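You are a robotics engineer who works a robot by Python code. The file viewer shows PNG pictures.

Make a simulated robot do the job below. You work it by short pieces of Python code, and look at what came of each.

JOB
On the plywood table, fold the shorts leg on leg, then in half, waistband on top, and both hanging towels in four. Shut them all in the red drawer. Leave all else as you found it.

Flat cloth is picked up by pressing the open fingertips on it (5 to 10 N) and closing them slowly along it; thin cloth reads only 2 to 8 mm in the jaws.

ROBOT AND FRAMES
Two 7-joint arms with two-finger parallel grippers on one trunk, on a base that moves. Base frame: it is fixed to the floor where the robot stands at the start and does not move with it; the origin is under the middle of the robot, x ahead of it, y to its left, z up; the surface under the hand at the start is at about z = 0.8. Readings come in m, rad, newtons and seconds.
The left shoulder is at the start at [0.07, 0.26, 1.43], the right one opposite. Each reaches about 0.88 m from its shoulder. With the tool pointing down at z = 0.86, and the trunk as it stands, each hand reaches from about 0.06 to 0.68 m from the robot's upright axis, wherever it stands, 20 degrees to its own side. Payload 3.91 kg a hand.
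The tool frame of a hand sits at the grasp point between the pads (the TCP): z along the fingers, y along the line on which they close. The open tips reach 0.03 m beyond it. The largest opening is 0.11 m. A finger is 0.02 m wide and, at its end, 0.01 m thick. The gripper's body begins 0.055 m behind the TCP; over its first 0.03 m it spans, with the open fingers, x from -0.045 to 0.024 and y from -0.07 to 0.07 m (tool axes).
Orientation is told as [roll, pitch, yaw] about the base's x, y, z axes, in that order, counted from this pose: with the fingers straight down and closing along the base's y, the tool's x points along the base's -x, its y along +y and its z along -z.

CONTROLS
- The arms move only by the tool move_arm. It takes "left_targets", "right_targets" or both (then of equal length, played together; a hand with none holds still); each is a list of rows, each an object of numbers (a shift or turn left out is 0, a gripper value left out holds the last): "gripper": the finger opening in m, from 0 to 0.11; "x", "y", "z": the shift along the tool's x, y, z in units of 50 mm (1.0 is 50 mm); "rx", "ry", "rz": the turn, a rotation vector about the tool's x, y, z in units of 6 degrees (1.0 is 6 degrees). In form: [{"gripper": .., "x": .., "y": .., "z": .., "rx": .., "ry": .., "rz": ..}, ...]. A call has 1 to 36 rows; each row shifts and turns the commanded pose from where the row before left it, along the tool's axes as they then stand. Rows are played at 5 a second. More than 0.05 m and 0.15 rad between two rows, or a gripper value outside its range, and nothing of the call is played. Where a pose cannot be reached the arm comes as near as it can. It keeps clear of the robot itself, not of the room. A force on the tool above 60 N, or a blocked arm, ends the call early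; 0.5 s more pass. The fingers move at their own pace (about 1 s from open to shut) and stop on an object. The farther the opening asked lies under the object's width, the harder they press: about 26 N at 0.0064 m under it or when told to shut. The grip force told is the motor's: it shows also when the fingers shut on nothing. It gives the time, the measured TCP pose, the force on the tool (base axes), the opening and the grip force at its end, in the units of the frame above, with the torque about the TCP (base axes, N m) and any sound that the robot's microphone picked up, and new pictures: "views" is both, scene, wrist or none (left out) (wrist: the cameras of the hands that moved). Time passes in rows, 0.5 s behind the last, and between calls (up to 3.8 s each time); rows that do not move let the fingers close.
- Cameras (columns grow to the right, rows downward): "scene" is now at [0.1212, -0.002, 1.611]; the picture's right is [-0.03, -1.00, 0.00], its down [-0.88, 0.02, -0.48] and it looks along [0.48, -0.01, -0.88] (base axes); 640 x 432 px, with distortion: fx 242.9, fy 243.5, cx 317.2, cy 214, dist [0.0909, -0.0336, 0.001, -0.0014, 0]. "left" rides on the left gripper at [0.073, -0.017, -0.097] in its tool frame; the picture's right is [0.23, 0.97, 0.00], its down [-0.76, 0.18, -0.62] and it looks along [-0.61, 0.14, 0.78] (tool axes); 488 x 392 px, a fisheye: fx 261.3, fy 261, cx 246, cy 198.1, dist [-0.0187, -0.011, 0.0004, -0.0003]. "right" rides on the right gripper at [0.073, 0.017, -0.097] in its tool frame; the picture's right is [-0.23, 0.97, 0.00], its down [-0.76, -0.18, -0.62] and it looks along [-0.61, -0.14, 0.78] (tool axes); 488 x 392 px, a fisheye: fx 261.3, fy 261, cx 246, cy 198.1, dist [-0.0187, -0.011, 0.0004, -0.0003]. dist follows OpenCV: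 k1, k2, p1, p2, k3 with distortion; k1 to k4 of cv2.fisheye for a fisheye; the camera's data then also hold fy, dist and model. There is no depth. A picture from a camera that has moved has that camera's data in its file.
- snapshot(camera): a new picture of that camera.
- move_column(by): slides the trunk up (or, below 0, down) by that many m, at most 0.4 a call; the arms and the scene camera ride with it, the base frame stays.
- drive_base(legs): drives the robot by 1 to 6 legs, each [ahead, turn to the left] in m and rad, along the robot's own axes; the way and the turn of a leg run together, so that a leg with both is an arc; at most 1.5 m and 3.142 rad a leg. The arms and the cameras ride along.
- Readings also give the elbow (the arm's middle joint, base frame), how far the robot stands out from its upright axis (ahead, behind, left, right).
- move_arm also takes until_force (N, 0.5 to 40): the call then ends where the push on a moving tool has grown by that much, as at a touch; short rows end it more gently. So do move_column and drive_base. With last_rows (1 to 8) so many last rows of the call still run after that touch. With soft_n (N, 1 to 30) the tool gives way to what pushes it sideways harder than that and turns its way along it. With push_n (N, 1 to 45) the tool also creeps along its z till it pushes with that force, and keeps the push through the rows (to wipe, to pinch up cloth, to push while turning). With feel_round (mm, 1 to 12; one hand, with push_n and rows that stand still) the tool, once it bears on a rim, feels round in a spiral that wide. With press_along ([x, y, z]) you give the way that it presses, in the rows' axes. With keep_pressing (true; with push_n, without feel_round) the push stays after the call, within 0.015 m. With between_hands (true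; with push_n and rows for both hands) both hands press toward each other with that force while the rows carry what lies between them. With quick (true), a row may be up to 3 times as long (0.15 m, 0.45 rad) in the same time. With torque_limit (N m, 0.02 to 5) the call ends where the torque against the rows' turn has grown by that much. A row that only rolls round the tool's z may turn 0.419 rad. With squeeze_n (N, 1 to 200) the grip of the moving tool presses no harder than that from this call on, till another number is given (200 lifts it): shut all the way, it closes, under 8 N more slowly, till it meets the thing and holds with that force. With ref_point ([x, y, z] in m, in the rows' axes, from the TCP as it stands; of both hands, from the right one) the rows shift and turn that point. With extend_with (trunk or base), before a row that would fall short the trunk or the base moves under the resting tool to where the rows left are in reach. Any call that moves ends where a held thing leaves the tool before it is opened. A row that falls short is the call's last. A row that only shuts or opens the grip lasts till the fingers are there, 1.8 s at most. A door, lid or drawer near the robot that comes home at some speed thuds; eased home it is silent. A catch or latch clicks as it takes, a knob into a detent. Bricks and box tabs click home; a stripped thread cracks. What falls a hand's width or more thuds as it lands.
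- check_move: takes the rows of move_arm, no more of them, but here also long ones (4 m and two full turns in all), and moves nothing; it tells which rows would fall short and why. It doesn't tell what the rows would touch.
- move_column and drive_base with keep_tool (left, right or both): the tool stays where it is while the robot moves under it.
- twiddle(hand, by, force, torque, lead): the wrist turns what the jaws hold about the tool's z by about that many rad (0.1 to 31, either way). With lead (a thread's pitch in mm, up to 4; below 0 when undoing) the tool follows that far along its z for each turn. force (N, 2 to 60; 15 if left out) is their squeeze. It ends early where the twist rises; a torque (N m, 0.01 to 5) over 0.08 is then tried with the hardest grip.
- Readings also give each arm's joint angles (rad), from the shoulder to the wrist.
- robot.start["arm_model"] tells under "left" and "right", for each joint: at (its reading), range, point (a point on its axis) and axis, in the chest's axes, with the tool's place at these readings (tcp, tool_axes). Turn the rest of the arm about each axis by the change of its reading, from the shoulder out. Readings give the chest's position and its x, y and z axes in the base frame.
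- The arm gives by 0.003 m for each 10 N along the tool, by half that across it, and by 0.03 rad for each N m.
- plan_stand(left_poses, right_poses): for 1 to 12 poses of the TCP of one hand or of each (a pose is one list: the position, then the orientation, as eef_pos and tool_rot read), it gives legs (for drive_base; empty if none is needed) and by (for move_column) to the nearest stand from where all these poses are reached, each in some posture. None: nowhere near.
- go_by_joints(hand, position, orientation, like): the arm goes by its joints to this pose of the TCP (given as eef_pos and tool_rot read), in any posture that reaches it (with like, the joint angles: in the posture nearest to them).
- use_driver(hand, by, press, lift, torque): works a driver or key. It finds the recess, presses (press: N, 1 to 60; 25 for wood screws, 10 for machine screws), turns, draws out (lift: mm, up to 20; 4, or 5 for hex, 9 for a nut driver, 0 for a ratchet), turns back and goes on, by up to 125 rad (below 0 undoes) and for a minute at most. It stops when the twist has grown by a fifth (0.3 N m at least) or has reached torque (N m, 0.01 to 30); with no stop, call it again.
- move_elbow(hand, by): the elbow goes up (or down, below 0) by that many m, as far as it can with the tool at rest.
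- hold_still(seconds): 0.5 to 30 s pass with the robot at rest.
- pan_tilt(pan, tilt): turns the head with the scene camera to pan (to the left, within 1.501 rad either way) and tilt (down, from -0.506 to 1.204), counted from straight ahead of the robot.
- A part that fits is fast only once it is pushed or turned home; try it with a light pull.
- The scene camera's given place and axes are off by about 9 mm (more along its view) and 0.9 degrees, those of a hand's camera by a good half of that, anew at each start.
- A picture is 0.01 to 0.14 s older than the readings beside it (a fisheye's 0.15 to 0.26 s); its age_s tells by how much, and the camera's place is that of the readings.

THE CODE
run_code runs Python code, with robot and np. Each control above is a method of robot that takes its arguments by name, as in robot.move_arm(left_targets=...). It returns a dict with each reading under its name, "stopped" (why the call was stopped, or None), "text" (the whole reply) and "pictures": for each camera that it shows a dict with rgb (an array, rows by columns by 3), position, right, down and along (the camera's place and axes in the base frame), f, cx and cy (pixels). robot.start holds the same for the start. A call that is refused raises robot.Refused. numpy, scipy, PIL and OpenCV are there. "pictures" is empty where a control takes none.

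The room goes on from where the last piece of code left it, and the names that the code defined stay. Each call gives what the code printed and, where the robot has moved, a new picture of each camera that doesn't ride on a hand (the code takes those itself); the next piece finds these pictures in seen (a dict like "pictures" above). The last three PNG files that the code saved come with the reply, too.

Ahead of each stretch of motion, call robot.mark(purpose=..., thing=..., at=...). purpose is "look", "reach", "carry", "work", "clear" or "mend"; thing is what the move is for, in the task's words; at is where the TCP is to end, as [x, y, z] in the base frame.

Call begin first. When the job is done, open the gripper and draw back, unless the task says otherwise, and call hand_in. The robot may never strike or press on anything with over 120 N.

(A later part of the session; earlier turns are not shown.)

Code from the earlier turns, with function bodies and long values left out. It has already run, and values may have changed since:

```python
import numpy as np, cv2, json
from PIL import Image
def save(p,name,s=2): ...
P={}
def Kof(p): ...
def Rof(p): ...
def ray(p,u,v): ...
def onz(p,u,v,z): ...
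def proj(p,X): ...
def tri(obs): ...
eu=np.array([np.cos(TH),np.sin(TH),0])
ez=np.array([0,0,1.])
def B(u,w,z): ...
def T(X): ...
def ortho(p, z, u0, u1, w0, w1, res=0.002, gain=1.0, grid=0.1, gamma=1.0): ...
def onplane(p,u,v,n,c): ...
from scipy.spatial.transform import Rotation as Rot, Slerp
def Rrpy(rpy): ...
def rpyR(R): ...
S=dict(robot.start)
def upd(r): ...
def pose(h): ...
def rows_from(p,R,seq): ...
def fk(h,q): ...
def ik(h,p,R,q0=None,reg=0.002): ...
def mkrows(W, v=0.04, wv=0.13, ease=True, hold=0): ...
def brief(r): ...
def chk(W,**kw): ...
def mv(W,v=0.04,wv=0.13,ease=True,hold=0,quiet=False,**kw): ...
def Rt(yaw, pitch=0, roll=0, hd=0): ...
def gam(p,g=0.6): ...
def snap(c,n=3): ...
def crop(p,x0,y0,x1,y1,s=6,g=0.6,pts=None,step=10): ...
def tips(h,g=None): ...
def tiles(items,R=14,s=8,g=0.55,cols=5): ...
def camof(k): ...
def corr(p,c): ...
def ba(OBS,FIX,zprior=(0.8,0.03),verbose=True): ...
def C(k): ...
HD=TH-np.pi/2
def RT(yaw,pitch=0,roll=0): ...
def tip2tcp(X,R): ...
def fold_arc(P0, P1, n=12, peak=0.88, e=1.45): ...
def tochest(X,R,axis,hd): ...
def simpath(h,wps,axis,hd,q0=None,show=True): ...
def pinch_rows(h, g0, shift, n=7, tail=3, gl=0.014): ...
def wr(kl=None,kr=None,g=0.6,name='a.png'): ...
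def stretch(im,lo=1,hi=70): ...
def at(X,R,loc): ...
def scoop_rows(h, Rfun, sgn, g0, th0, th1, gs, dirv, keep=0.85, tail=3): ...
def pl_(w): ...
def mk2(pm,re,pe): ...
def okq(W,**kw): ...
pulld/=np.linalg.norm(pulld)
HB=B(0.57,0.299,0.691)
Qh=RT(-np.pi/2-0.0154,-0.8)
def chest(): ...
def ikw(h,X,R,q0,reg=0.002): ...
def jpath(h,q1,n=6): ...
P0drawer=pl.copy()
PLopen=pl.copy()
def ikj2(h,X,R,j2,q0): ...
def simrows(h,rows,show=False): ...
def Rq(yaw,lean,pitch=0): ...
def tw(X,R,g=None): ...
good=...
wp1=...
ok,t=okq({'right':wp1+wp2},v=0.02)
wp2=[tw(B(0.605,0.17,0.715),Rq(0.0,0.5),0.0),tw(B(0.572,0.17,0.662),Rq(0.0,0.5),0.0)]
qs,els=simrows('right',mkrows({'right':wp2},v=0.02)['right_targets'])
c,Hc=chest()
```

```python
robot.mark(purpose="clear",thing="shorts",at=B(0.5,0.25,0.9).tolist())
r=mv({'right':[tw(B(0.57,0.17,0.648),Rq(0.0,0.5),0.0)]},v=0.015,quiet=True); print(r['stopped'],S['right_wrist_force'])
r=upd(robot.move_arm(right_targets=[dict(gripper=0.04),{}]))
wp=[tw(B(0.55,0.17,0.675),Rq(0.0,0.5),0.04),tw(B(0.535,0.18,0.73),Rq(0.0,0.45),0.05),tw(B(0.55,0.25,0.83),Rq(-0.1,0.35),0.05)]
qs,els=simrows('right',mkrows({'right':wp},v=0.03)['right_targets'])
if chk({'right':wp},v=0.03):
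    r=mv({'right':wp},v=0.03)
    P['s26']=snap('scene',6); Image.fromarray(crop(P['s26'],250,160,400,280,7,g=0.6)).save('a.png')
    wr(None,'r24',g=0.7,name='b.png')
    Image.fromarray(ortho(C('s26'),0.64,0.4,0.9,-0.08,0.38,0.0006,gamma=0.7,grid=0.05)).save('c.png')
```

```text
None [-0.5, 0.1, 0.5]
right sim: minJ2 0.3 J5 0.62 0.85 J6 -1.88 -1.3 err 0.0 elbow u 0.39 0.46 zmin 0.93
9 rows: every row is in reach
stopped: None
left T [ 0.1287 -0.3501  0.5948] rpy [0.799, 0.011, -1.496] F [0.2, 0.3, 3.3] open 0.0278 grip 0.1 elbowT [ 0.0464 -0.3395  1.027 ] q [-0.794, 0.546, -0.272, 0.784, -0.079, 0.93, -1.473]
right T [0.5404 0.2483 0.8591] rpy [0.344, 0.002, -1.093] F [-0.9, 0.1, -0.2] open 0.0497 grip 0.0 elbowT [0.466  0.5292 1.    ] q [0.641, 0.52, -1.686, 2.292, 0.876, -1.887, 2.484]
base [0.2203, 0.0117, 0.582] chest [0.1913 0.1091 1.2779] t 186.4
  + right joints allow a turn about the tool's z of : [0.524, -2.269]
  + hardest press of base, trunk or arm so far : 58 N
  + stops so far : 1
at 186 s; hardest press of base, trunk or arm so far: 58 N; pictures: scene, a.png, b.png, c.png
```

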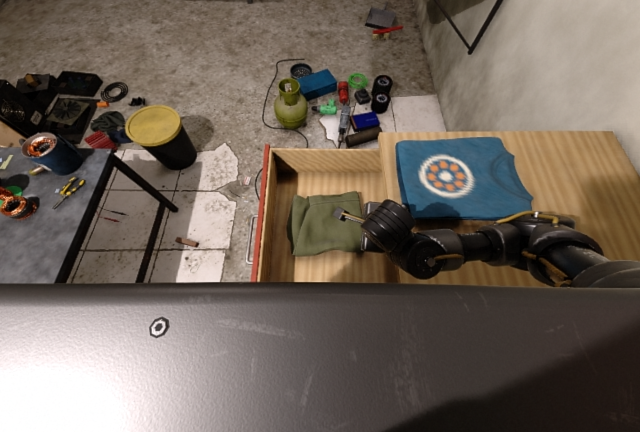

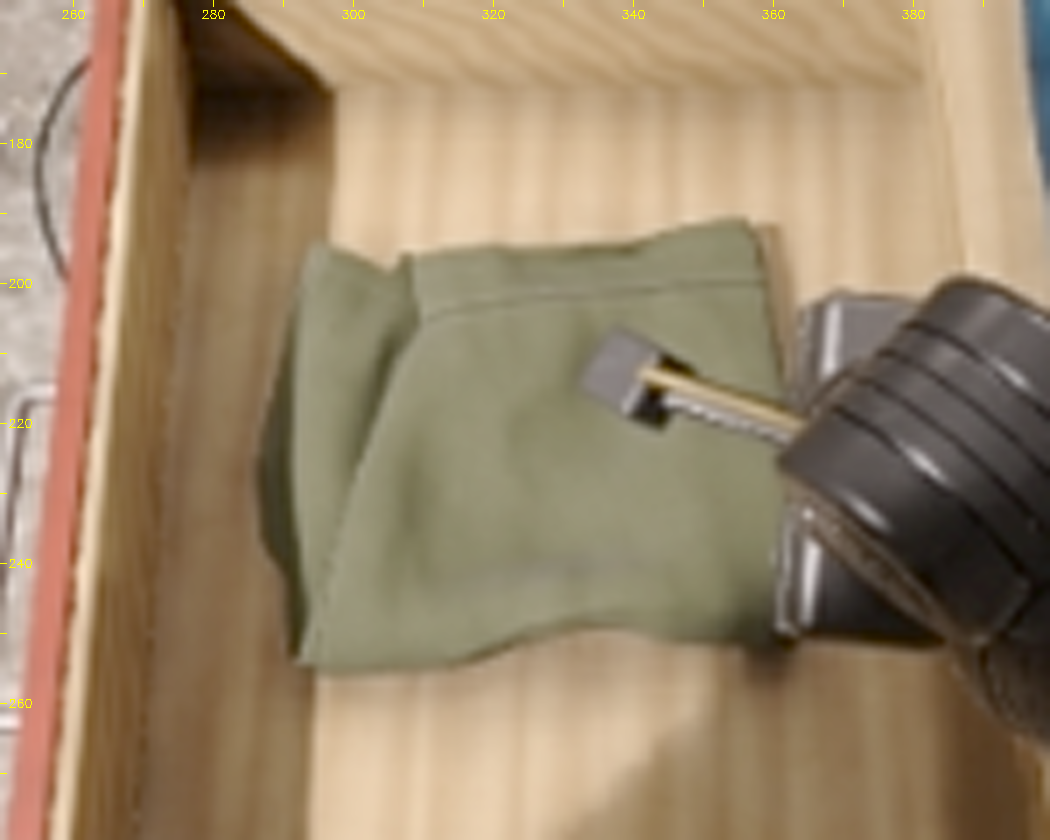

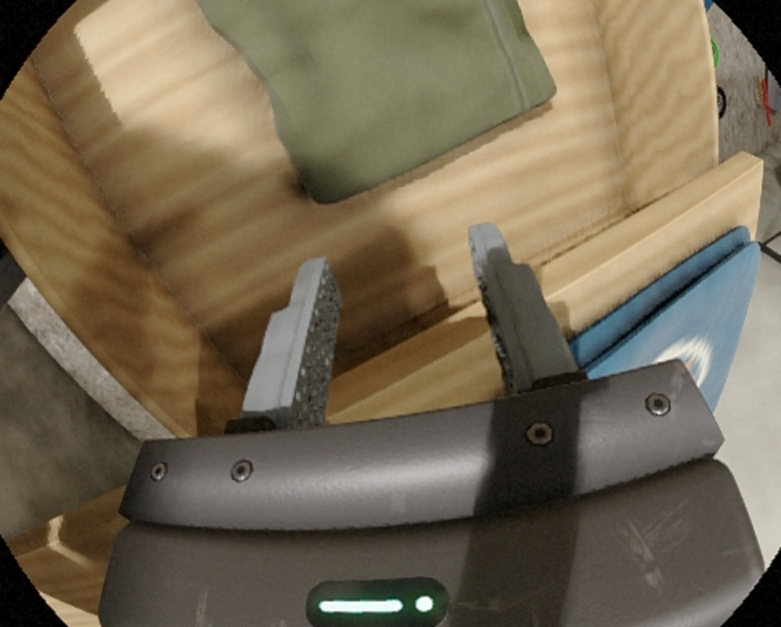

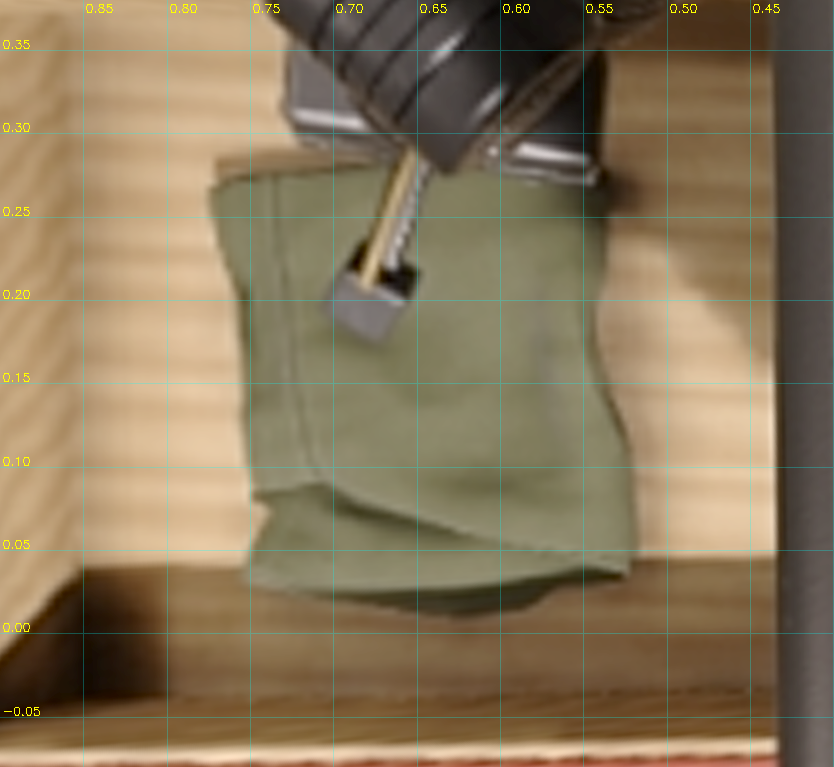

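```python
robot.mark(purpose="reach",thing="red drawer",at=PLopen.tolist())
r=upd(robot.move_column(by=0.149)); print(r['stopped'],S['trunk travel left (down, up)'])
r=upd(robot.drive_base(legs=[[0,-1.075]])); brief(r)
P['l20']=snap('left',3)
bar=[HB+pulld*0.40+eu*d for d in np.linspace(-0.08,0.08,9)]
Image.fromarray(crop(C('l20'),60,0,440,280,3,step=20,pts=proj(C('l20'),bar))).save('a.png')
```

```text
None [-0.937, 0.003]
stopped: None
left T [ 0.57   -0.1593  0.7438] rpy [0.799, 0.01, -2.585] F [0.6, 0.2, 3.4] open 0.0278 grip 0.0 elbowT [ 0.522  -0.2274  1.176 ] q [-0.796, 0.545, -0.258, 0.784, -0.103, 0.93, -1.492]
right T [0.2293 0.4834 1.0081] rpy [0.346, 0.0, -2.192] F [-0.2, 0.6, -0.7] open 0.0497 grip 0.0 elbowT [-0.0513  0.5509  1.152 ] q [0.66, 0.518, -1.714, 2.292, 0.894, -1.89, 2.499]
base [0.2194, 0.0113, -0.512] chest [0.1918 0.109  1.4265] t 192.1
  + hardest press of base, trunk or arm so far : 58 N
  + stops so far : 1
at 192 s; hardest press of base, trunk or arm so far: 58 N; pictures: scene, a.png
```

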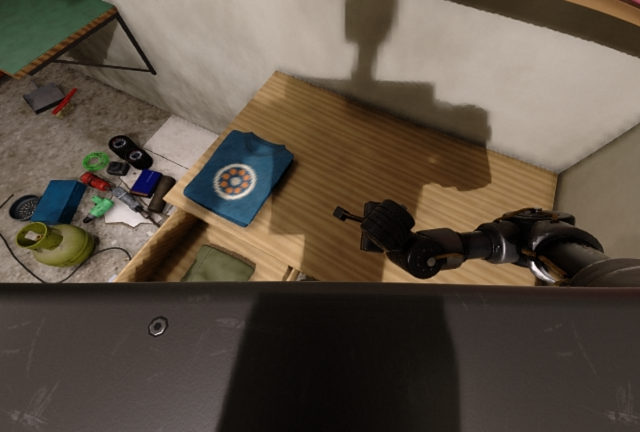

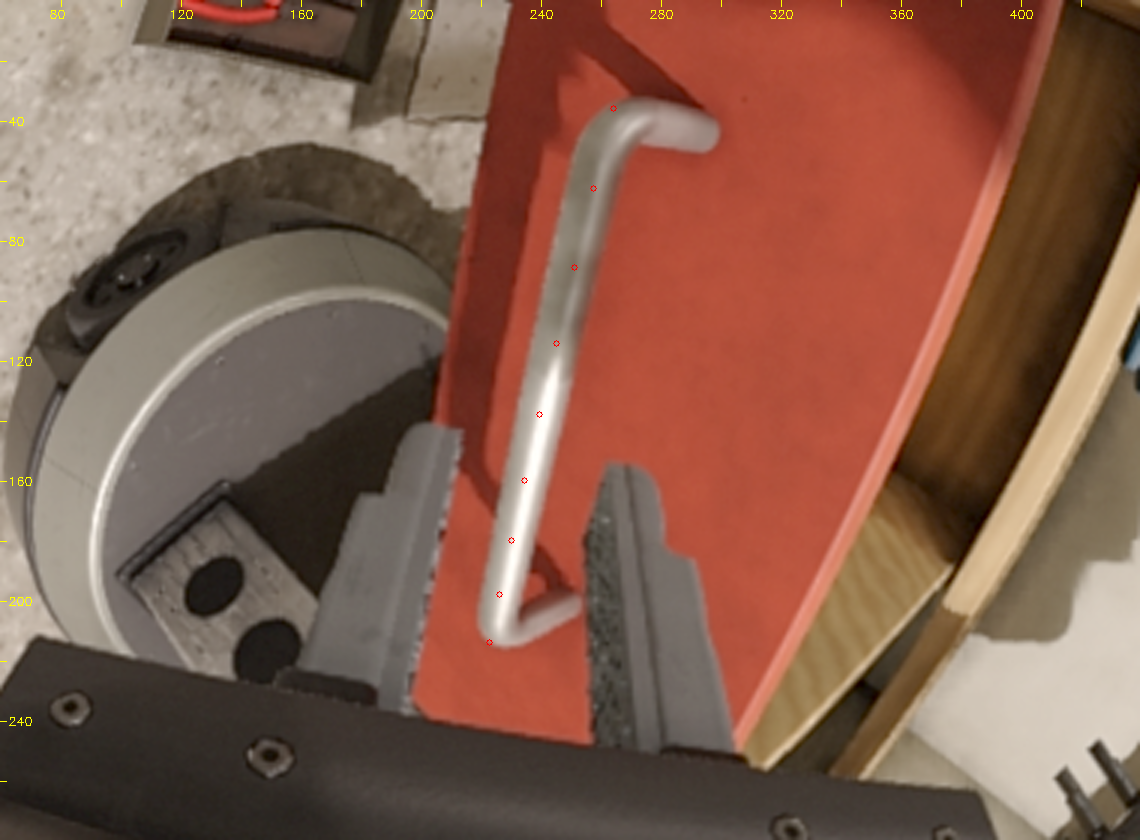

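```python
def RB(x,y,z):
    c,Hc=chest(); v=Hc@np.array([x,y,0.]); return np.array([c[0]+v[0],c[1]+v[1],z])
def hdg(): Hc=chest()[1]; return float(np.arctan2(Hc[1,0],Hc[0,0]))
Gc=P0drawer+pulld*0.40
pr,Rr_=pose('right')
Rn=Rt(0.0,-0.6,0,hdg())
sl=Slerp([0,1],Rot.from_matrix([Rr_,Rn])); pn=RB(0.42,-0.27,0.97)
W={'left':[(Gc,Qh,0.028)],'right':[(pr+(pn-pr)*0.3,sl(0.3).as_matrix(),0.06)]}
if chk(W):
    r=mv(W,quiet=True); print(r['stopped'],S['left_wrist_force'])
    r=upd(robot.move_arm(left_targets=[dict(gripper=0.0),{}])); print(S['left_opening'],S['left_wrist_force'])
    pl,Rl=pose('left')
    W={'left':[(pl-pulld*0.385,Rl,None)],'right':[(pn,Rn,0.06)]}
    rows=mkrows(W,v=0.025); simrows('left',rows['left_targets']); simrows('right',rows['right_targets'])
    if chk(W,v=0.025):
        robot.mark(purpose="work",thing="red drawer",at=P0drawer.tolist())
        r=mv(W,v=0.025)
        pl,Rl=pose('left')
        r=upd(robot.move_arm(left_targets=rows_from(pl,Rl,[(pl-pulld*d,Rl,None) for d in np.arange(1,9)*0.004]),until_force=10)); brief(r)
```

```text
5 rows: every row is in reach
None [0.4, 0.4, 3.3]
0.012 [0.4, 1.0, 3.3]
left sim: minJ2 0.33 J5 -0.17 -0.11 J6 0.02 0.85 err 0.0 elbow u 0.52 0.53 zmin 1.07
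right sim: minJ2 -0.24 J5 0.02 1.15 J6 -1.75 -1.32 err 0.0002 elbow u -0.15 0.05 zmin 1.05
17 rows: every row is in reach
stopped: None
left T [0.5692 0.2685 0.6999] rpy [0.791, 0.003, -2.56] F [-1.9, 16.5, 4.0] open 0.012 grip 25.9 elbowT [ 0.5246 -0.0623  1.07  ] q [-0.262, 0.337, -0.37, 1.164, -0.162, 0.01, -1.447]
right T [0.1483 0.6052 0.971 ] rpy [-0.005, -0.593, -0.511] F [-0.1, 0.5, -0.8] open 0.0598 grip 0.1 elbowT [-0.0152  0.2346  1.051 ] q [-0.23, -0.059, 0.117, 2.155, -0.157, -1.328, 0.033]
base [0.2194, 0.0114, -0.51] chest [0.1914 0.1072 1.4261] t 199.3
  + left joints allow a turn about the tool's z of : [2.967, -3.84]
  + right joints allow a turn about the tool's z of : [0.349, -5.061]
  + hardest press of base, trunk or arm so far : 58 N
  + stops so far : 1
stopped: stopped in row 8 (left hand): the force on the tool changed by as much as was asked; the commanded pose now lies on the row's line, as far along as the tool got
left T [0.569  0.295  0.6987] rpy [0.778, -0.002, -2.553] F [-1.2, 4.2, 3.2] open 0.0117 grip 25.6 elbowT [ 0.5254 -0.0416  1.065 ] q [-0.209, 0.314, -0.382, 1.138, -0.164, -0.028, -1.438]
right T [0.1471 0.6068 0.9704] rpy [-0.004, -0.593, -0.515] F [-0.1, 0.5, -0.5] open 0.0598 grip 0.1 elbowT [-0.0152  0.2346  1.051 ] q [-0.23, -0.061, 0.117, 2.155, -0.157, -1.328, 0.033]
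base [0.2197, 0.0112, -0.512] chest [0.191  0.1094 1.4262] t 202.1
  + left joints allow a turn about the tool's z of : [2.967, -3.491]
  + heard : thud
  + hardest press of base, trunk or arm so far : 58 N
  + stops so far : 1
  + stopped in row 8 (left hand) : the force on the tool changed by as much as was asked; the commanded pose now lies on the row's line, as far along as the tool got
at 202 s; hardest press of base, trunk or arm so far: 58 N; pictures: scene
```

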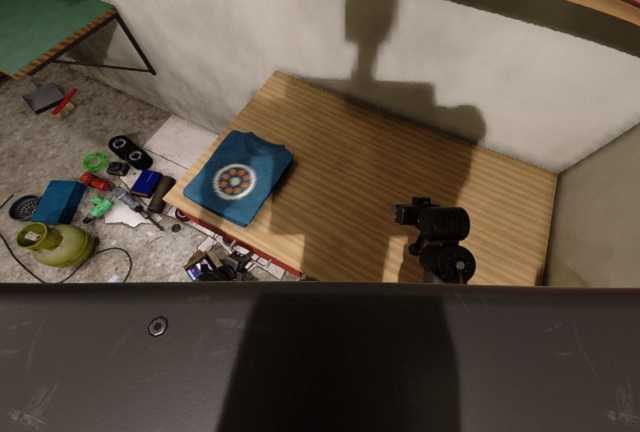

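```python
pl,Rl=pose('left'); h0=hdg()
RL=Rt(-np.pi/2,-0.9,0,h0); RR=Rt(np.pi/2,-0.9,0,h0)
pr,Rr_=pose('right'); pn=RB(0.33,-0.25,0.93); sl=Slerp([0,1],Rot.from_matrix([Rr_,RR]))
W={'left':[(pl-Rl[:,2]*0.05,Rl,0.028),(RB(0.30,0.25,0.83),Rt(-np.pi/2,-0.85,0,h0-0.25),0.05),(RB(0.33,0.25,0.93),RL,0.05)],
   'right':[(pr+(pn-pr)*f,sl(f).as_matrix(),0.05) for f in (0.15,0.55,1)]}
rows=mkrows(W); simrows('left',rows['left_targets']); simrows('right',rows['right_targets'])
if chk(W):
    robot.mark(purpose="clear",thing="red drawer",at=W['left'][-1][0].tolist())
    r=upd(robot.move_arm(left_targets=[dict(gripper=0.028),{}]))
    r=mv(W); print(S['stands out'])
```

```text
left sim: minJ2 0.16 J5 -0.16 0.26 J6 -0.6 -0.05 err 0.0 elbow u 0.41 0.53 zmin 1.07
right sim: minJ2 0.03 J5 -0.06 0.63 J6 -1.31 -0.63 err 0.0001 elbow u -0.2 -0.05 zmin 1.05
14 rows: every row is in reach
stopped: None
left T [0.5638 0.2858 0.9301] rpy [0.902, 0.012, -2.091] F [-0.6, 1.5, 3.4] open 0.0499 grip 0.0 elbowT [ 0.4127 -0.1398  1.1   ] q [-0.6, 0.157, -0.236, 2.119, 0.272, -0.599, -1.569]
right T [0.1233 0.5178 0.9294] rpy [-0.901, 0.0, 1.065] F [0.1, 0.6, -0.3] open 0.0497 grip 0.1 elbowT [-0.2106  0.271   1.108 ] q [-0.412, 0.524, -0.745, 2.108, 0.773, -0.642, -1.408]
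base [0.2196, 0.0112, -0.512] chest [0.1914 0.1096 1.4264] t 206.6
  + left joints allow a turn about the tool's z of : [1.571, -3.491]
  + right joints allow a turn about the tool's z of : [4.538, -1.571]
  + hardest press of base, trunk or arm so far : 58 N
  + stops so far : 1
[0.38, 0.28, 0.37, 0.51]
at 207 s; hardest press of base, trunk or arm so far: 58 N; pictures: scene
```

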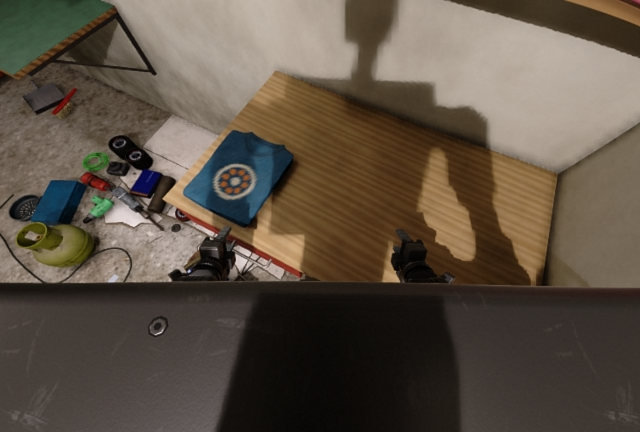

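```python
robot.mark(purpose="reach",thing="orange towel",at=B(-0.26,0.26,0.97).tolist())
q=np.array(S['right_joint angles']); pr,Rr_=pose('right')
for j2 in (0.4,0.3,0.2,0.1,0.0):
    q,e,el=ikj2('right',pr,Rr_,j2,q); print(q.round(2),round(e,4),el)
r=upd(robot.move_elbow(hand='right',by=-0.022)); print(r['stopped'],T(S['right_elbow']),S['right_joint angles'],S['stands out'])
```

```text
[-0.51  0.4  -0.53  2.11  0.58 -0.62 -1.46] 0.0 [-0.1936  0.2222  1.1039]
[-0.56  0.3  -0.39  2.12  0.43 -0.61 -1.49] 0.0 [-0.1743  0.1895  1.1021]
[-0.59  0.2  -0.27  2.12  0.3  -0.6  -1.53] 0.0 [-0.1513  0.1615  1.1011]
[-0.61  0.1  -0.15  2.12  0.17 -0.6  -1.56] 0.0 [-0.1252  0.138   1.1008]
[-0.62  0.   -0.04  2.12  0.04 -0.6  -1.6 ] 0.0 [-0.0964  0.1189  1.1012]
None [-0.2106  0.271   1.107 ] [-0.412, 0.524, -0.745, 2.108, 0.773, -0.642, -1.407] [0.38, 0.28, 0.38, 0.51]
at 207 s; hardest press of base, trunk or arm so far: 58 N; pictures: scene
```

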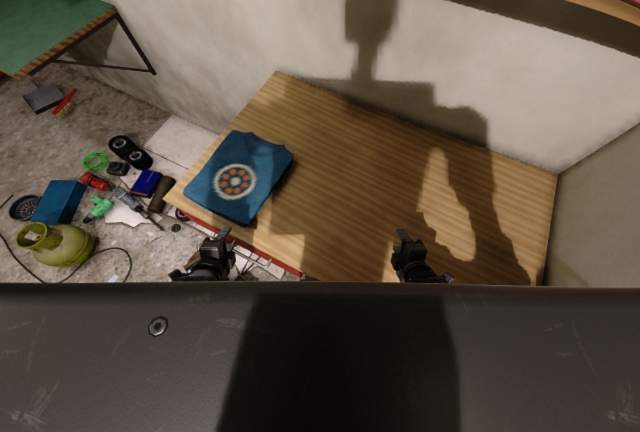

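```python
q1,e,el=ikj2('right',pr,Rr_,0.1,np.array([-0.61,0.1,-0.15,2.12,0.17,-0.6,-1.56]))
r=upd(robot.go_by_joints(hand='right',position=pr.tolist(),orientation=rpyR(Rr_).tolist(),like=q1.tolist())); print(r['stopped'],T(S['right_elbow']),S['right_joint angles'],S['stands out'])
if S['stands out'][3]<0.42:
    r=upd(robot.drive_base(legs=[[0.1,0],[-0.07,-2.03]])); brief(r); print(hdg()-HD)
    P['s27']=snap('scene',4); save(P['s27'],'a.png')
    wr('l21','r25',g=0.7,name='b.png')
```

```text
None [-0.1268  0.1383  1.101 ] [-0.616, 0.105, -0.152, 2.117, 0.173, -0.588, -1.555] [0.38, 0.28, 0.37, 0.35]
stopped: None
left T [-0.0486  0.411   0.9297] rpy [0.904, 0.01, 2.182] F [1.6, 0.1, 3.6] open 0.0499 grip 0.0 elbowT [0.4005 0.4556 1.1   ] q [-0.6, 0.157, -0.237, 2.119, 0.272, -0.597, -1.571]
right T [-0.0708 -0.0859  0.929 ] rpy [-0.901, -0.004, -0.946] F [0.8, -0.4, -0.6] open 0.0497 grip 0.0 elbowT [ 0.3779 -0.1504  1.101 ] q [-0.614, 0.105, -0.154, 2.119, 0.175, -0.599, -1.555]
base [0.3033, 0.0226, -2.521] chest [0.2695 0.1495 1.4262] t 214.8
  + hardest press of base, trunk or arm so far : 58 N
  + stops so far : 1
-1.525156939834083
at 215 s; hardest press of base, trunk or arm so far: 58 N; pictures: scene, a.png, b.png
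```

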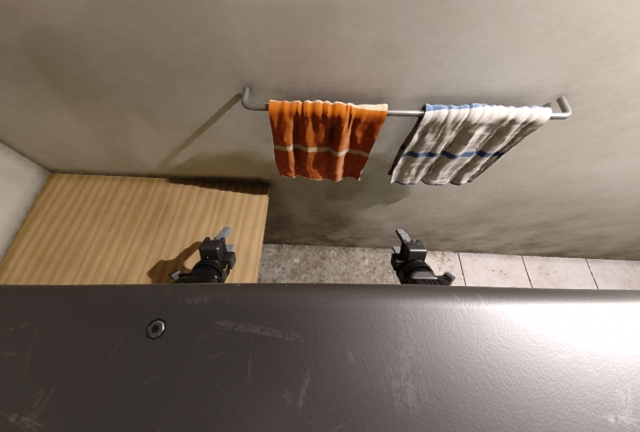

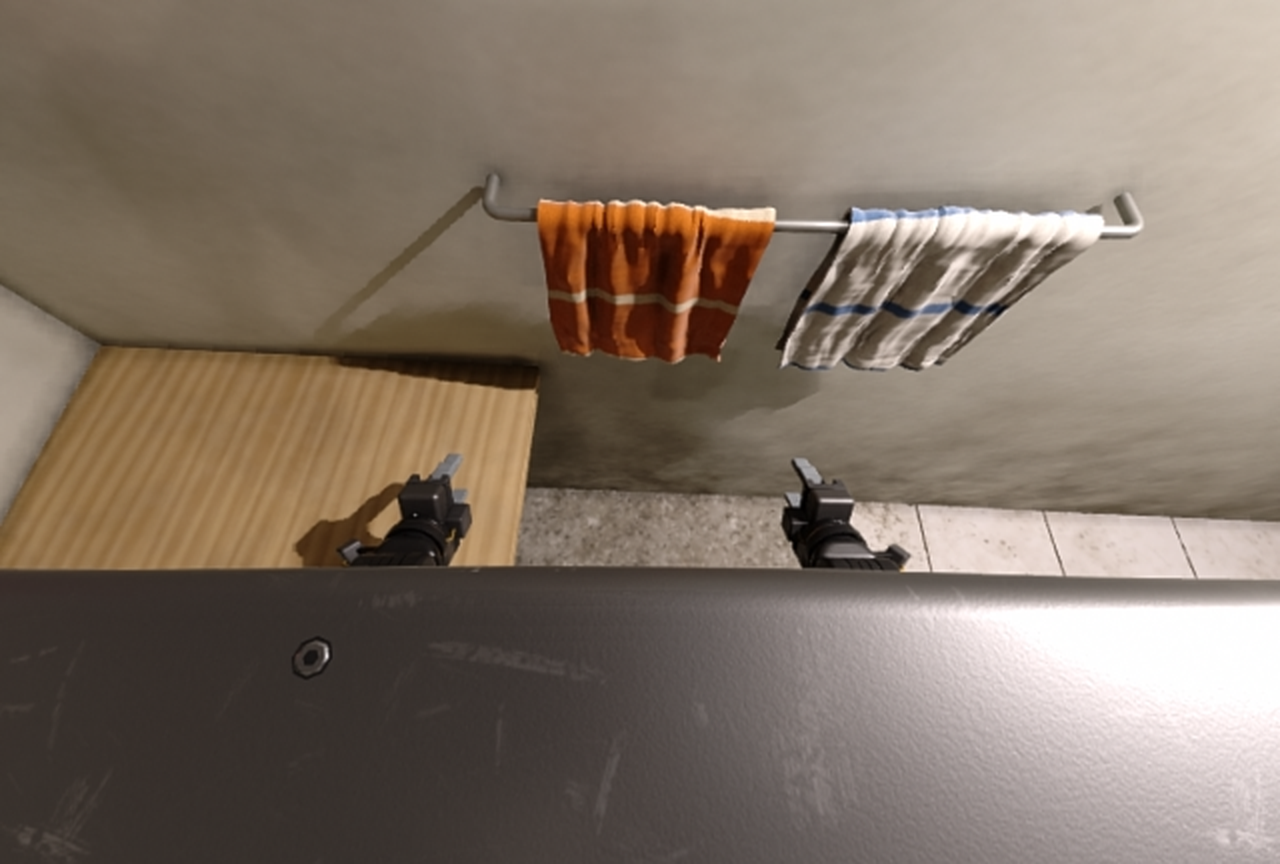

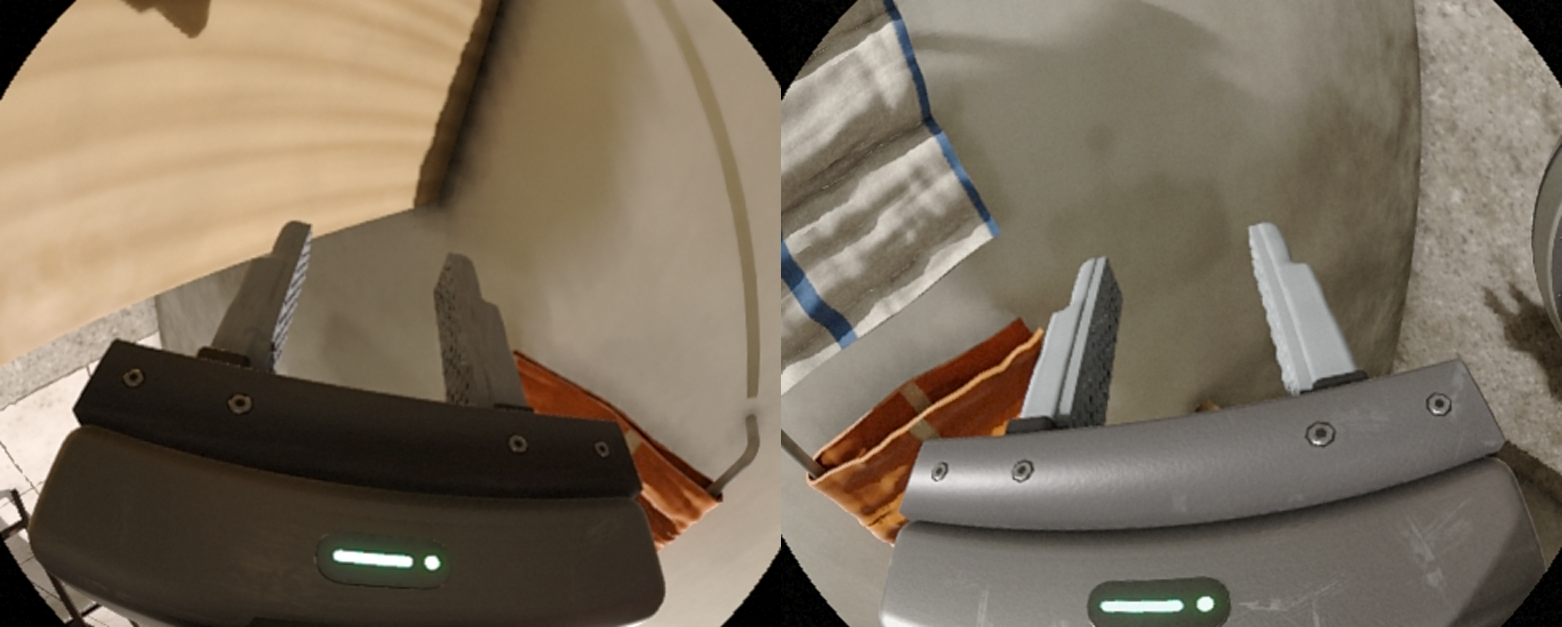

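```python
P['s27']=snap('scene',8); P['l21']=snap('left',6); P['r25']=snap('right',6)
Image.fromarray(crop(P['s27'],235,80,435,200,6,g=0.7)).save('a.png')
Image.fromarray(crop(P['r25'],0,170,200,350,5,g=0.7)).save('b.png')
Image.fromarray(crop(P['l21'],300,190,488,350,6,g=0.7)).save('c.png')
```

```text
at 215 s; hardest press of base, trunk or arm so far: 58 N; pictures: a.png, b.png, c.png
```

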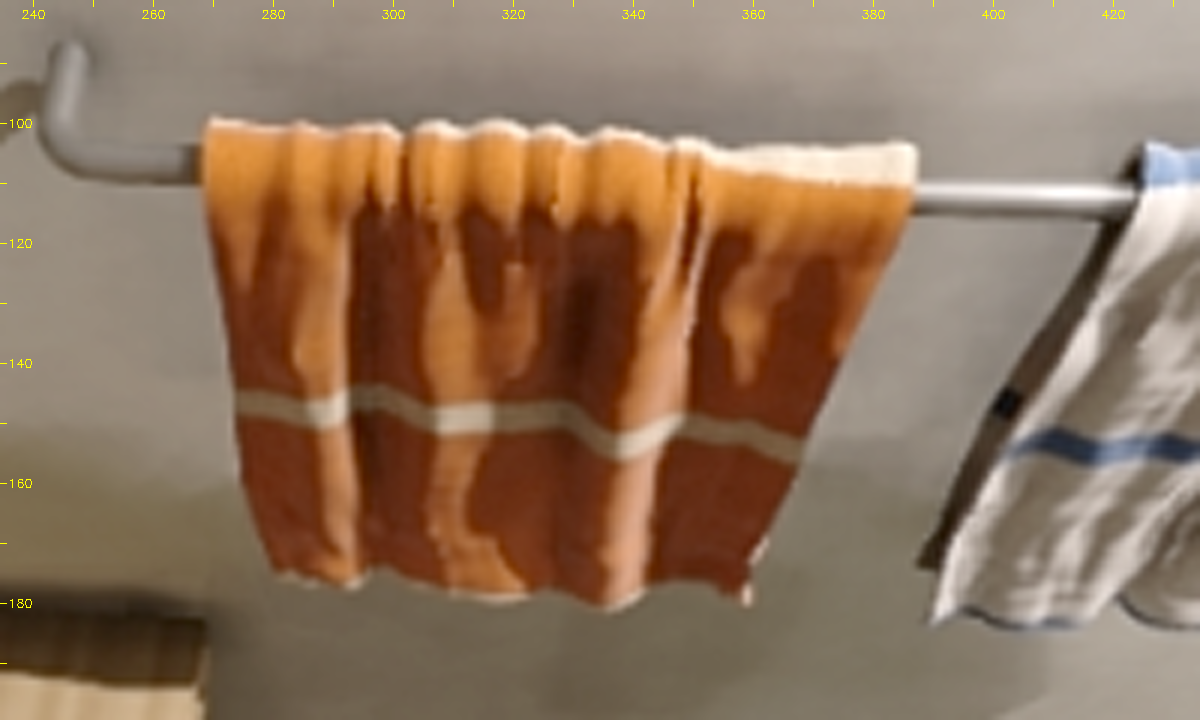

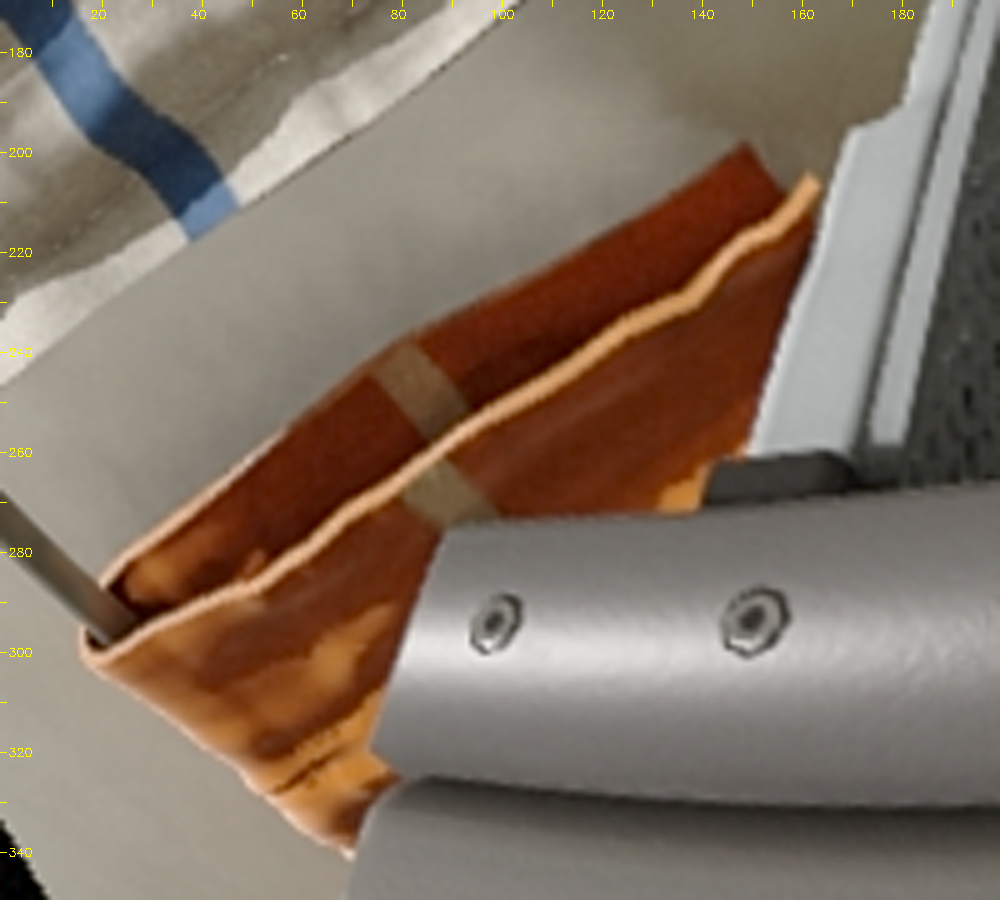

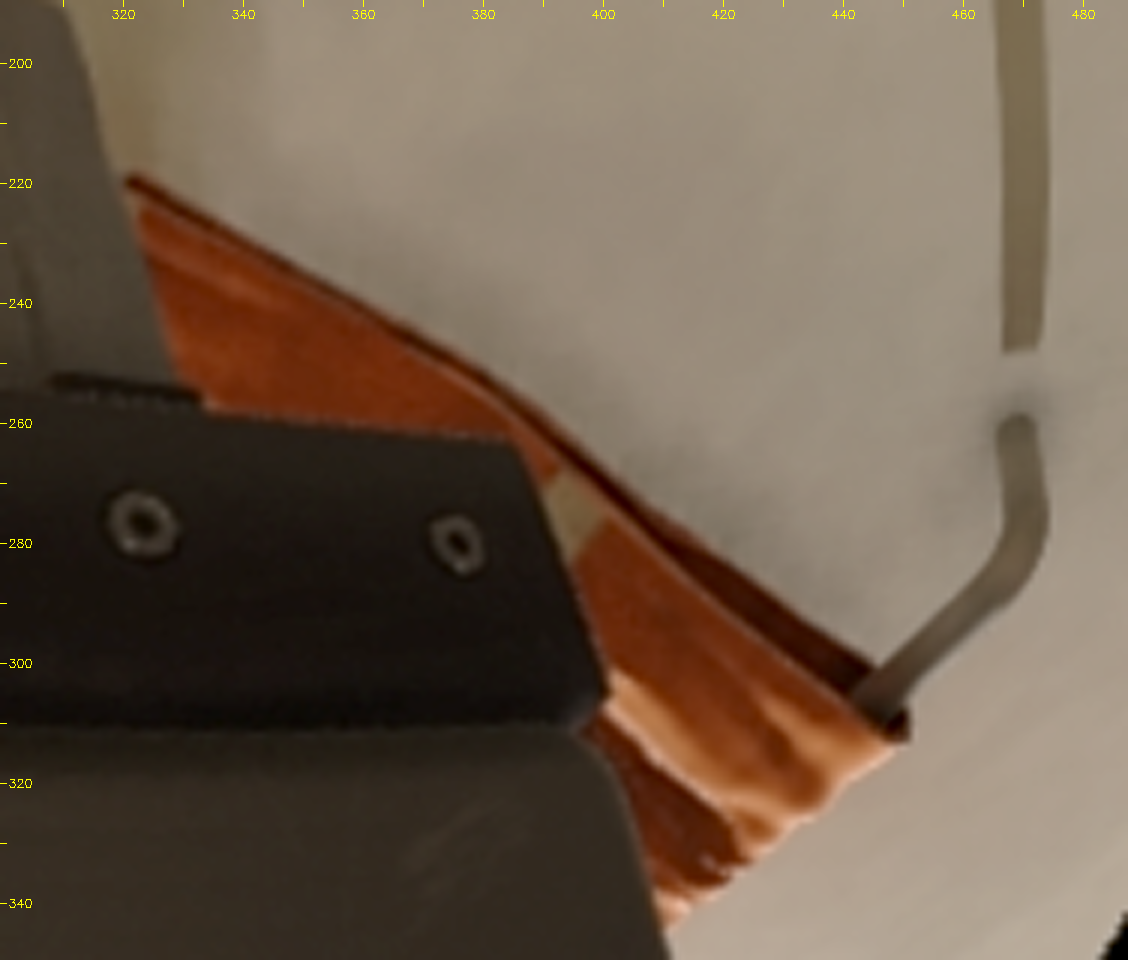

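```python
for n,obs in dict(
 mount=[('s27',246.5,88),('l21',468.6,260.5),('s4',398,351)],
 railL=[('s27',266,106.5),('l21',444,305)],
 railR=[('s27',388,112.5),('r25',22,294)],
 frontR=[('s27',359.2,179.5),('r25',162,205.5),('s5',444.5,428.5)],
 stripeR=[('s27',368.3,154.5),('r25',86,261)],
 frontL=[('s27',280.3,174.5),('l21',322,224)],
 stripeL=[('s27',273.5,146.5),('l21',397,271)],
 Wfront=[('s27',390,183.3),('r25',136.5,146.5)],
 Wstripe=[('s27',402.5,154),('r25',42,214)]).items():
    X,e=tri([(C(k),u,v) for k,u,v in obs]); print(n,T(X),e)
print('table corner',T(onz(C('s27'),269,183,0.8)),T(onz(C('s27'),51,173,0.8)))
for U in(-0.275,-0.285,-0.295): print(U,'backR',T(onplane(C('r25'),148.5,198,eu,U)),'backL',T(onplane(C('l21'),321,218.5,eu,U)))
print('white right',T(onplane(C('s27'),551,110,eu,-0.28)),T(onplane(C('s27'),468,184,eu,-0.27)),T(onplane(C('s27'),425,108,eu,-0.275)))
```

```text
mount [-0.3333  0.3342  1.194 ] [0.0018, 0.0008, 0.0019]
railL [-0.2816  0.2782  1.1925] [0.0052, 0.0052]
railR [-0.2815  0.0169  1.195 ] [0.0041, 0.0041]
frontR [-0.2711  0.0288  0.9433] [0.0023, 0.0008, 0.0018]
stripeR [-0.2676  0.0301  1.0703] [0.0006, 0.0006]
frontL [-0.2676  0.2795  0.9514] [0.0003, 0.0003]
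stripeL [-0.2689  0.2822  1.0813] [0.0007, 0.0007]
Wfront [-0.2632 -0.0643  0.9407] [0.0012, 0.0012]
Wstripe [-0.2692 -0.0573  1.0762] [0.0012, 0.0012]
table corner [-0.3256  0.3473  0.8   ] [-0.312   1.1173  0.8   ]
-0.275 backR [-0.275   0.0096  0.9538] backL [-0.275   0.2813  0.9452]
-0.285 backR [-0.285   0.0157  0.953 ] backL [-0.285   0.2748  0.9439]
-0.295 backR [-0.295   0.0218  0.9522] backL [-0.295   0.2684  0.9426]
white right [-0.28   -0.308   1.2188] [-0.27   -0.2985  0.948 ] [-0.275  -0.0564  1.2185]
at 215 s; hardest press of base, trunk or arm so far: 58 N; pictures: none, as the robot has not moved
```

```python
HW=HD-np.pi/2+0.0154*0   # heading square to the wall
fw=np.array([np.cos(HW),np.sin(HW),0]); lf=np.array([-np.sin(HW),np.cos(HW),0])
def Rc(h,t,hdv=None):
    # tool pointing along t=(ahead,inward,up); camera side outward, in the plane across the heading
    hdv=HW if hdv is None else hdv; s=1 if h=='left' else -1
    z=np.array([t[0],-s*t[1],t[2]],float); z/=np.linalg.norm(z); return z,s,Rot.from_euler('z',hdv).as_matrix()
def Rcorner(h,elev,inw,tw_=0.0,hdv=None):
    # inw: angle of the fingers toward the middle; elev: pitch of the rest (up +); tw_: turn about the fingers
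    hdv=HW if hdv is None else hdv; s=1 if h=='left' else -1
    z=np.array([np.cos(inw),-s*np.sin(inw),0]); x=np.array([np.sin(inw),s*np.cos(inw),0]); y=np.cross(z,x)
    R=np.array([x,y,z]).T@Rot.from_euler('z',s*tw_).as_matrix()
    return Rot.from_euler('z',hdv).as_matrix()@Rot.from_euler('y',-elev).as_matrix()@R
def Rgrasp(h,beta=0.96,gam_=0.61):
    s=1 if h=='left' else -1
    d=-s*lf*np.sin(beta)+ez*np.cos(beta); z=fw*np.sin(gam_)+d*np.cos(gam_); x=s*lf*np.cos(beta)+ez*np.sin(beta)
    return np.array([x,np.cross(z,x),z]).T
def cvec(h,R):  # unit vector toward the wall-side finger
    y=R[:,1]; return y*np.sign(y@fw)
E={'left':B(-0.268,0.2795,0.951),'right':B(-0.271,0.029,0.943)}
cst,Hc=chest()
for cz in (1.426,1.33):
  for h in E:
    R=Rgrasp(h); X=E[h]+R[:,2]*0.005-cvec(h,R)*0.019
    for back in (0.06,0):
        q,e=ikw(h,X-R[:,2]*back+ez*(1.426-cz),R,[0.2,0.2,-0.2,1.2,0.5,0.8,-0.8]); pts=T((Hc@fk(h,q)[2].T).T+cst-ez*(1.426-cz))
        print(cz,h,q.round(2),round(e,4),'elbow',pts[3].round(2),'j5',pts[4].round(3),'j6',pts[5].round(3))
print(Rot.from_matrix(Rgrasp('left').T@Rcorner('left',0.69,0.735)).as_rotvec(),Rot.from_matrix(Rgrasp('right').T@Rcorner('right',0.69,0.735)).as_rotvec())
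print(Rot.from_matrix(pose('left')[1].T@Rcorner('left',-0.67,0)).as_rotvec())
```

```text
1.426 left [ 0.31  0.14 -0.88  0.5   0.66  1.42 -1.79] 0.0001 elbow [0.08 0.45 1.07] j5 [-0.044  0.417  0.875] j6 [-0.112  0.435  0.842]
1.426 left [ 0.37  0.12 -0.99  0.58  0.71  1.25 -1.76] 0.0 elbow [0.06 0.44 1.08] j5 [-0.073  0.385  0.894] j6 [-0.146  0.395  0.87 ]
1.426 right [ 0.26  0.16 -0.8   0.53  0.7   1.43 -1.78] 0.0001 elbow [ 0.07 -0.14  1.07] j5 [-0.047 -0.108  0.867] j6 [-0.115 -0.127  0.834]
1.426 right [ 0.32  0.15 -0.93  0.61  0.76  1.25 -1.75] 0.0 elbow [ 0.05 -0.13  1.07] j5 [-0.076 -0.076  0.885] j6 [-0.149 -0.086  0.862]
1.33 left [ 0.27  0.47 -1.07  1.26  0.58  0.91 -1.93] 0.0 elbow [0.11 0.57 1.  ] j5 [-0.038  0.453  0.856] j6 [-0.112  0.435  0.842]
1.33 left [ 0.35  0.42 -1.08  1.29  0.51  0.8  -1.98] 0.0 elbow [0.08 0.55 1.  ] j5 [-0.074  0.42   0.88 ] j6 [-0.146  0.395  0.87 ]
1.33 right [ 0.19  0.5  -1.01  1.27  0.64  0.91 -1.93] 0.0 elbow [ 0.1  -0.26  1.  ] j5 [-0.041 -0.144  0.849] j6 [-0.115 -0.127  0.834]
1.33 right [ 0.27  0.46 -1.02  1.31  0.55  0.8  -2.  ] 0.0 elbow [ 0.07 -0.24  1.  ] j5 [-0.077 -0.112  0.872] j6 [-0.149 -0.086  0.862]
[-0.0016  0.0018 -0.6839] [0.0016 0.0018 0.6839]
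[ 0.003  -0.0339  0.014 ]
at 215 s; hardest press of base, trunk or arm so far: 58 N; pictures: none, as the robot has not moved
```

```python
BETA=np.radians(70); GAM=0.61; gO=0.05
RG={h:Rgrasp(h,BETA,GAM) for h in E}
def gpos(h,Eh,bite=0.035,delta=0.006,g=gO,up=0.008):
    R=RG[h]; return Eh+ez*up+R[:,2]*(bite-0.03)+cvec(h,R)*(delta-g/2)
W={}
for h in E:
    R=RG[h]; X=gpos(h,E[h])-R[:,2]*0.065; p0_,R0_=pose(h); sl=Slerp([0,1],Rot.from_matrix([R0_,R]))
    W[h]=[((p0_+X)/2+ez*0.035,sl(0.55).as_matrix(),gO),(X,R,gO)]
rows=mkrows(W)
for h in E:
    qs,els=simrows(h,rows[h+'_targets']); print(qs[-1].round(2)); print('  min z of j5,j6:',min(min((Hc@fk(h,q)[2].T).T[4:6,2])+cst[2] for q in qs).round(3))
chk({h:W[h]+[(gpos(h,E[h]),RG[h],None)] for h in E})
```

```text
left sim: minJ2 0.16 J5 -0.05 0.27 J6 -0.55 0.99 err 0.0 elbow u 0.12 0.4 zmin 1.07
[ 0.23  0.42 -0.82  1.07 -0.05  0.99 -2.49]
  min z of j5,j6: 0.893
right sim: minJ2 0.11 J5 -0.07 0.17 J6 -0.55 0.99 err 0.0 elbow u 0.11 0.38 zmin 1.07
[ 0.14  0.44 -0.7   1.09 -0.07  0.99 -2.54]
  min z of j5,j6: 0.885
18 rows: every row is in reach
at 215 s; hardest press of base, trunk or arm so far: 58 N; pictures: scene
```

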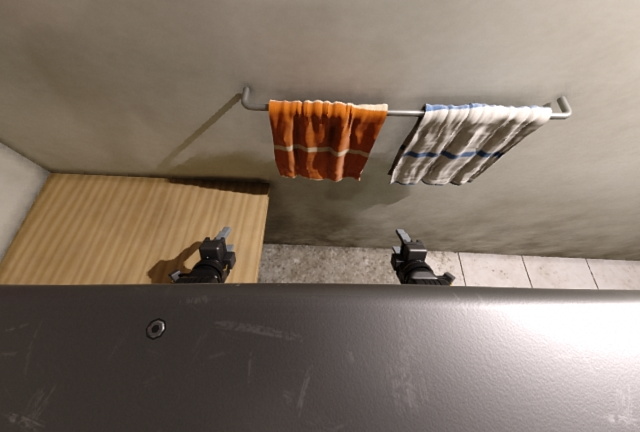

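```python
robot.mark(purpose="reach",thing="orange towel",at=gpos('left',E['left']).tolist())
r=mv(W)
P['l22']=snap('left',5); P['r26']=snap('right',5)
def fing(h,X,R,g):
    return np.array([X+R@np.array([x,sy*g/2,z]) for sy in(-1,1) for x in(-0.01,0.01) for z in (0.03,0.0)])
for h,k,n in(('left','l22','a.png'),('right','r26','b.png')):
    Image.fromarray(crop(C(k),100,0,400,260,4,g=0.7,step=20,pts=proj(C(k),[E[h]]))).save(n)
```

```text
stopped: None
left T [-0.2187  0.3151  0.9463] rpy [2.524, 1.22, 2.136] F [3.3, -0.8, 2.3] open 0.0499 grip 0.1 elbowT [0.1166 0.5515 1.086 ] q [0.23, 0.422, -0.815, 1.068, -0.054, 0.986, -2.492]
right T [-0.2209 -0.0072  0.9379] rpy [-2.524, 1.222, -0.99] F [1.2, -0.8, -1.0] open 0.0497 grip 0.0 elbowT [ 0.1094 -0.2473  1.082 ] q [0.136, 0.44, -0.695, 1.098, -0.073, 0.986, -2.539]
base [0.3032, 0.0225, -2.521] chest [0.2694 0.1493 1.4263] t 218.7
  + left joints allow a turn about the tool's z of : [1.745, -6.283]
  + right joints allow a turn about the tool's z of : [6.283, -1.571]
  + hardest press of base, trunk or arm so far : 58 N
  + stops so far : 1
at 219 s; hardest press of base, trunk or arm so far: 58 N; pictures: scene, a.png, b.png
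```

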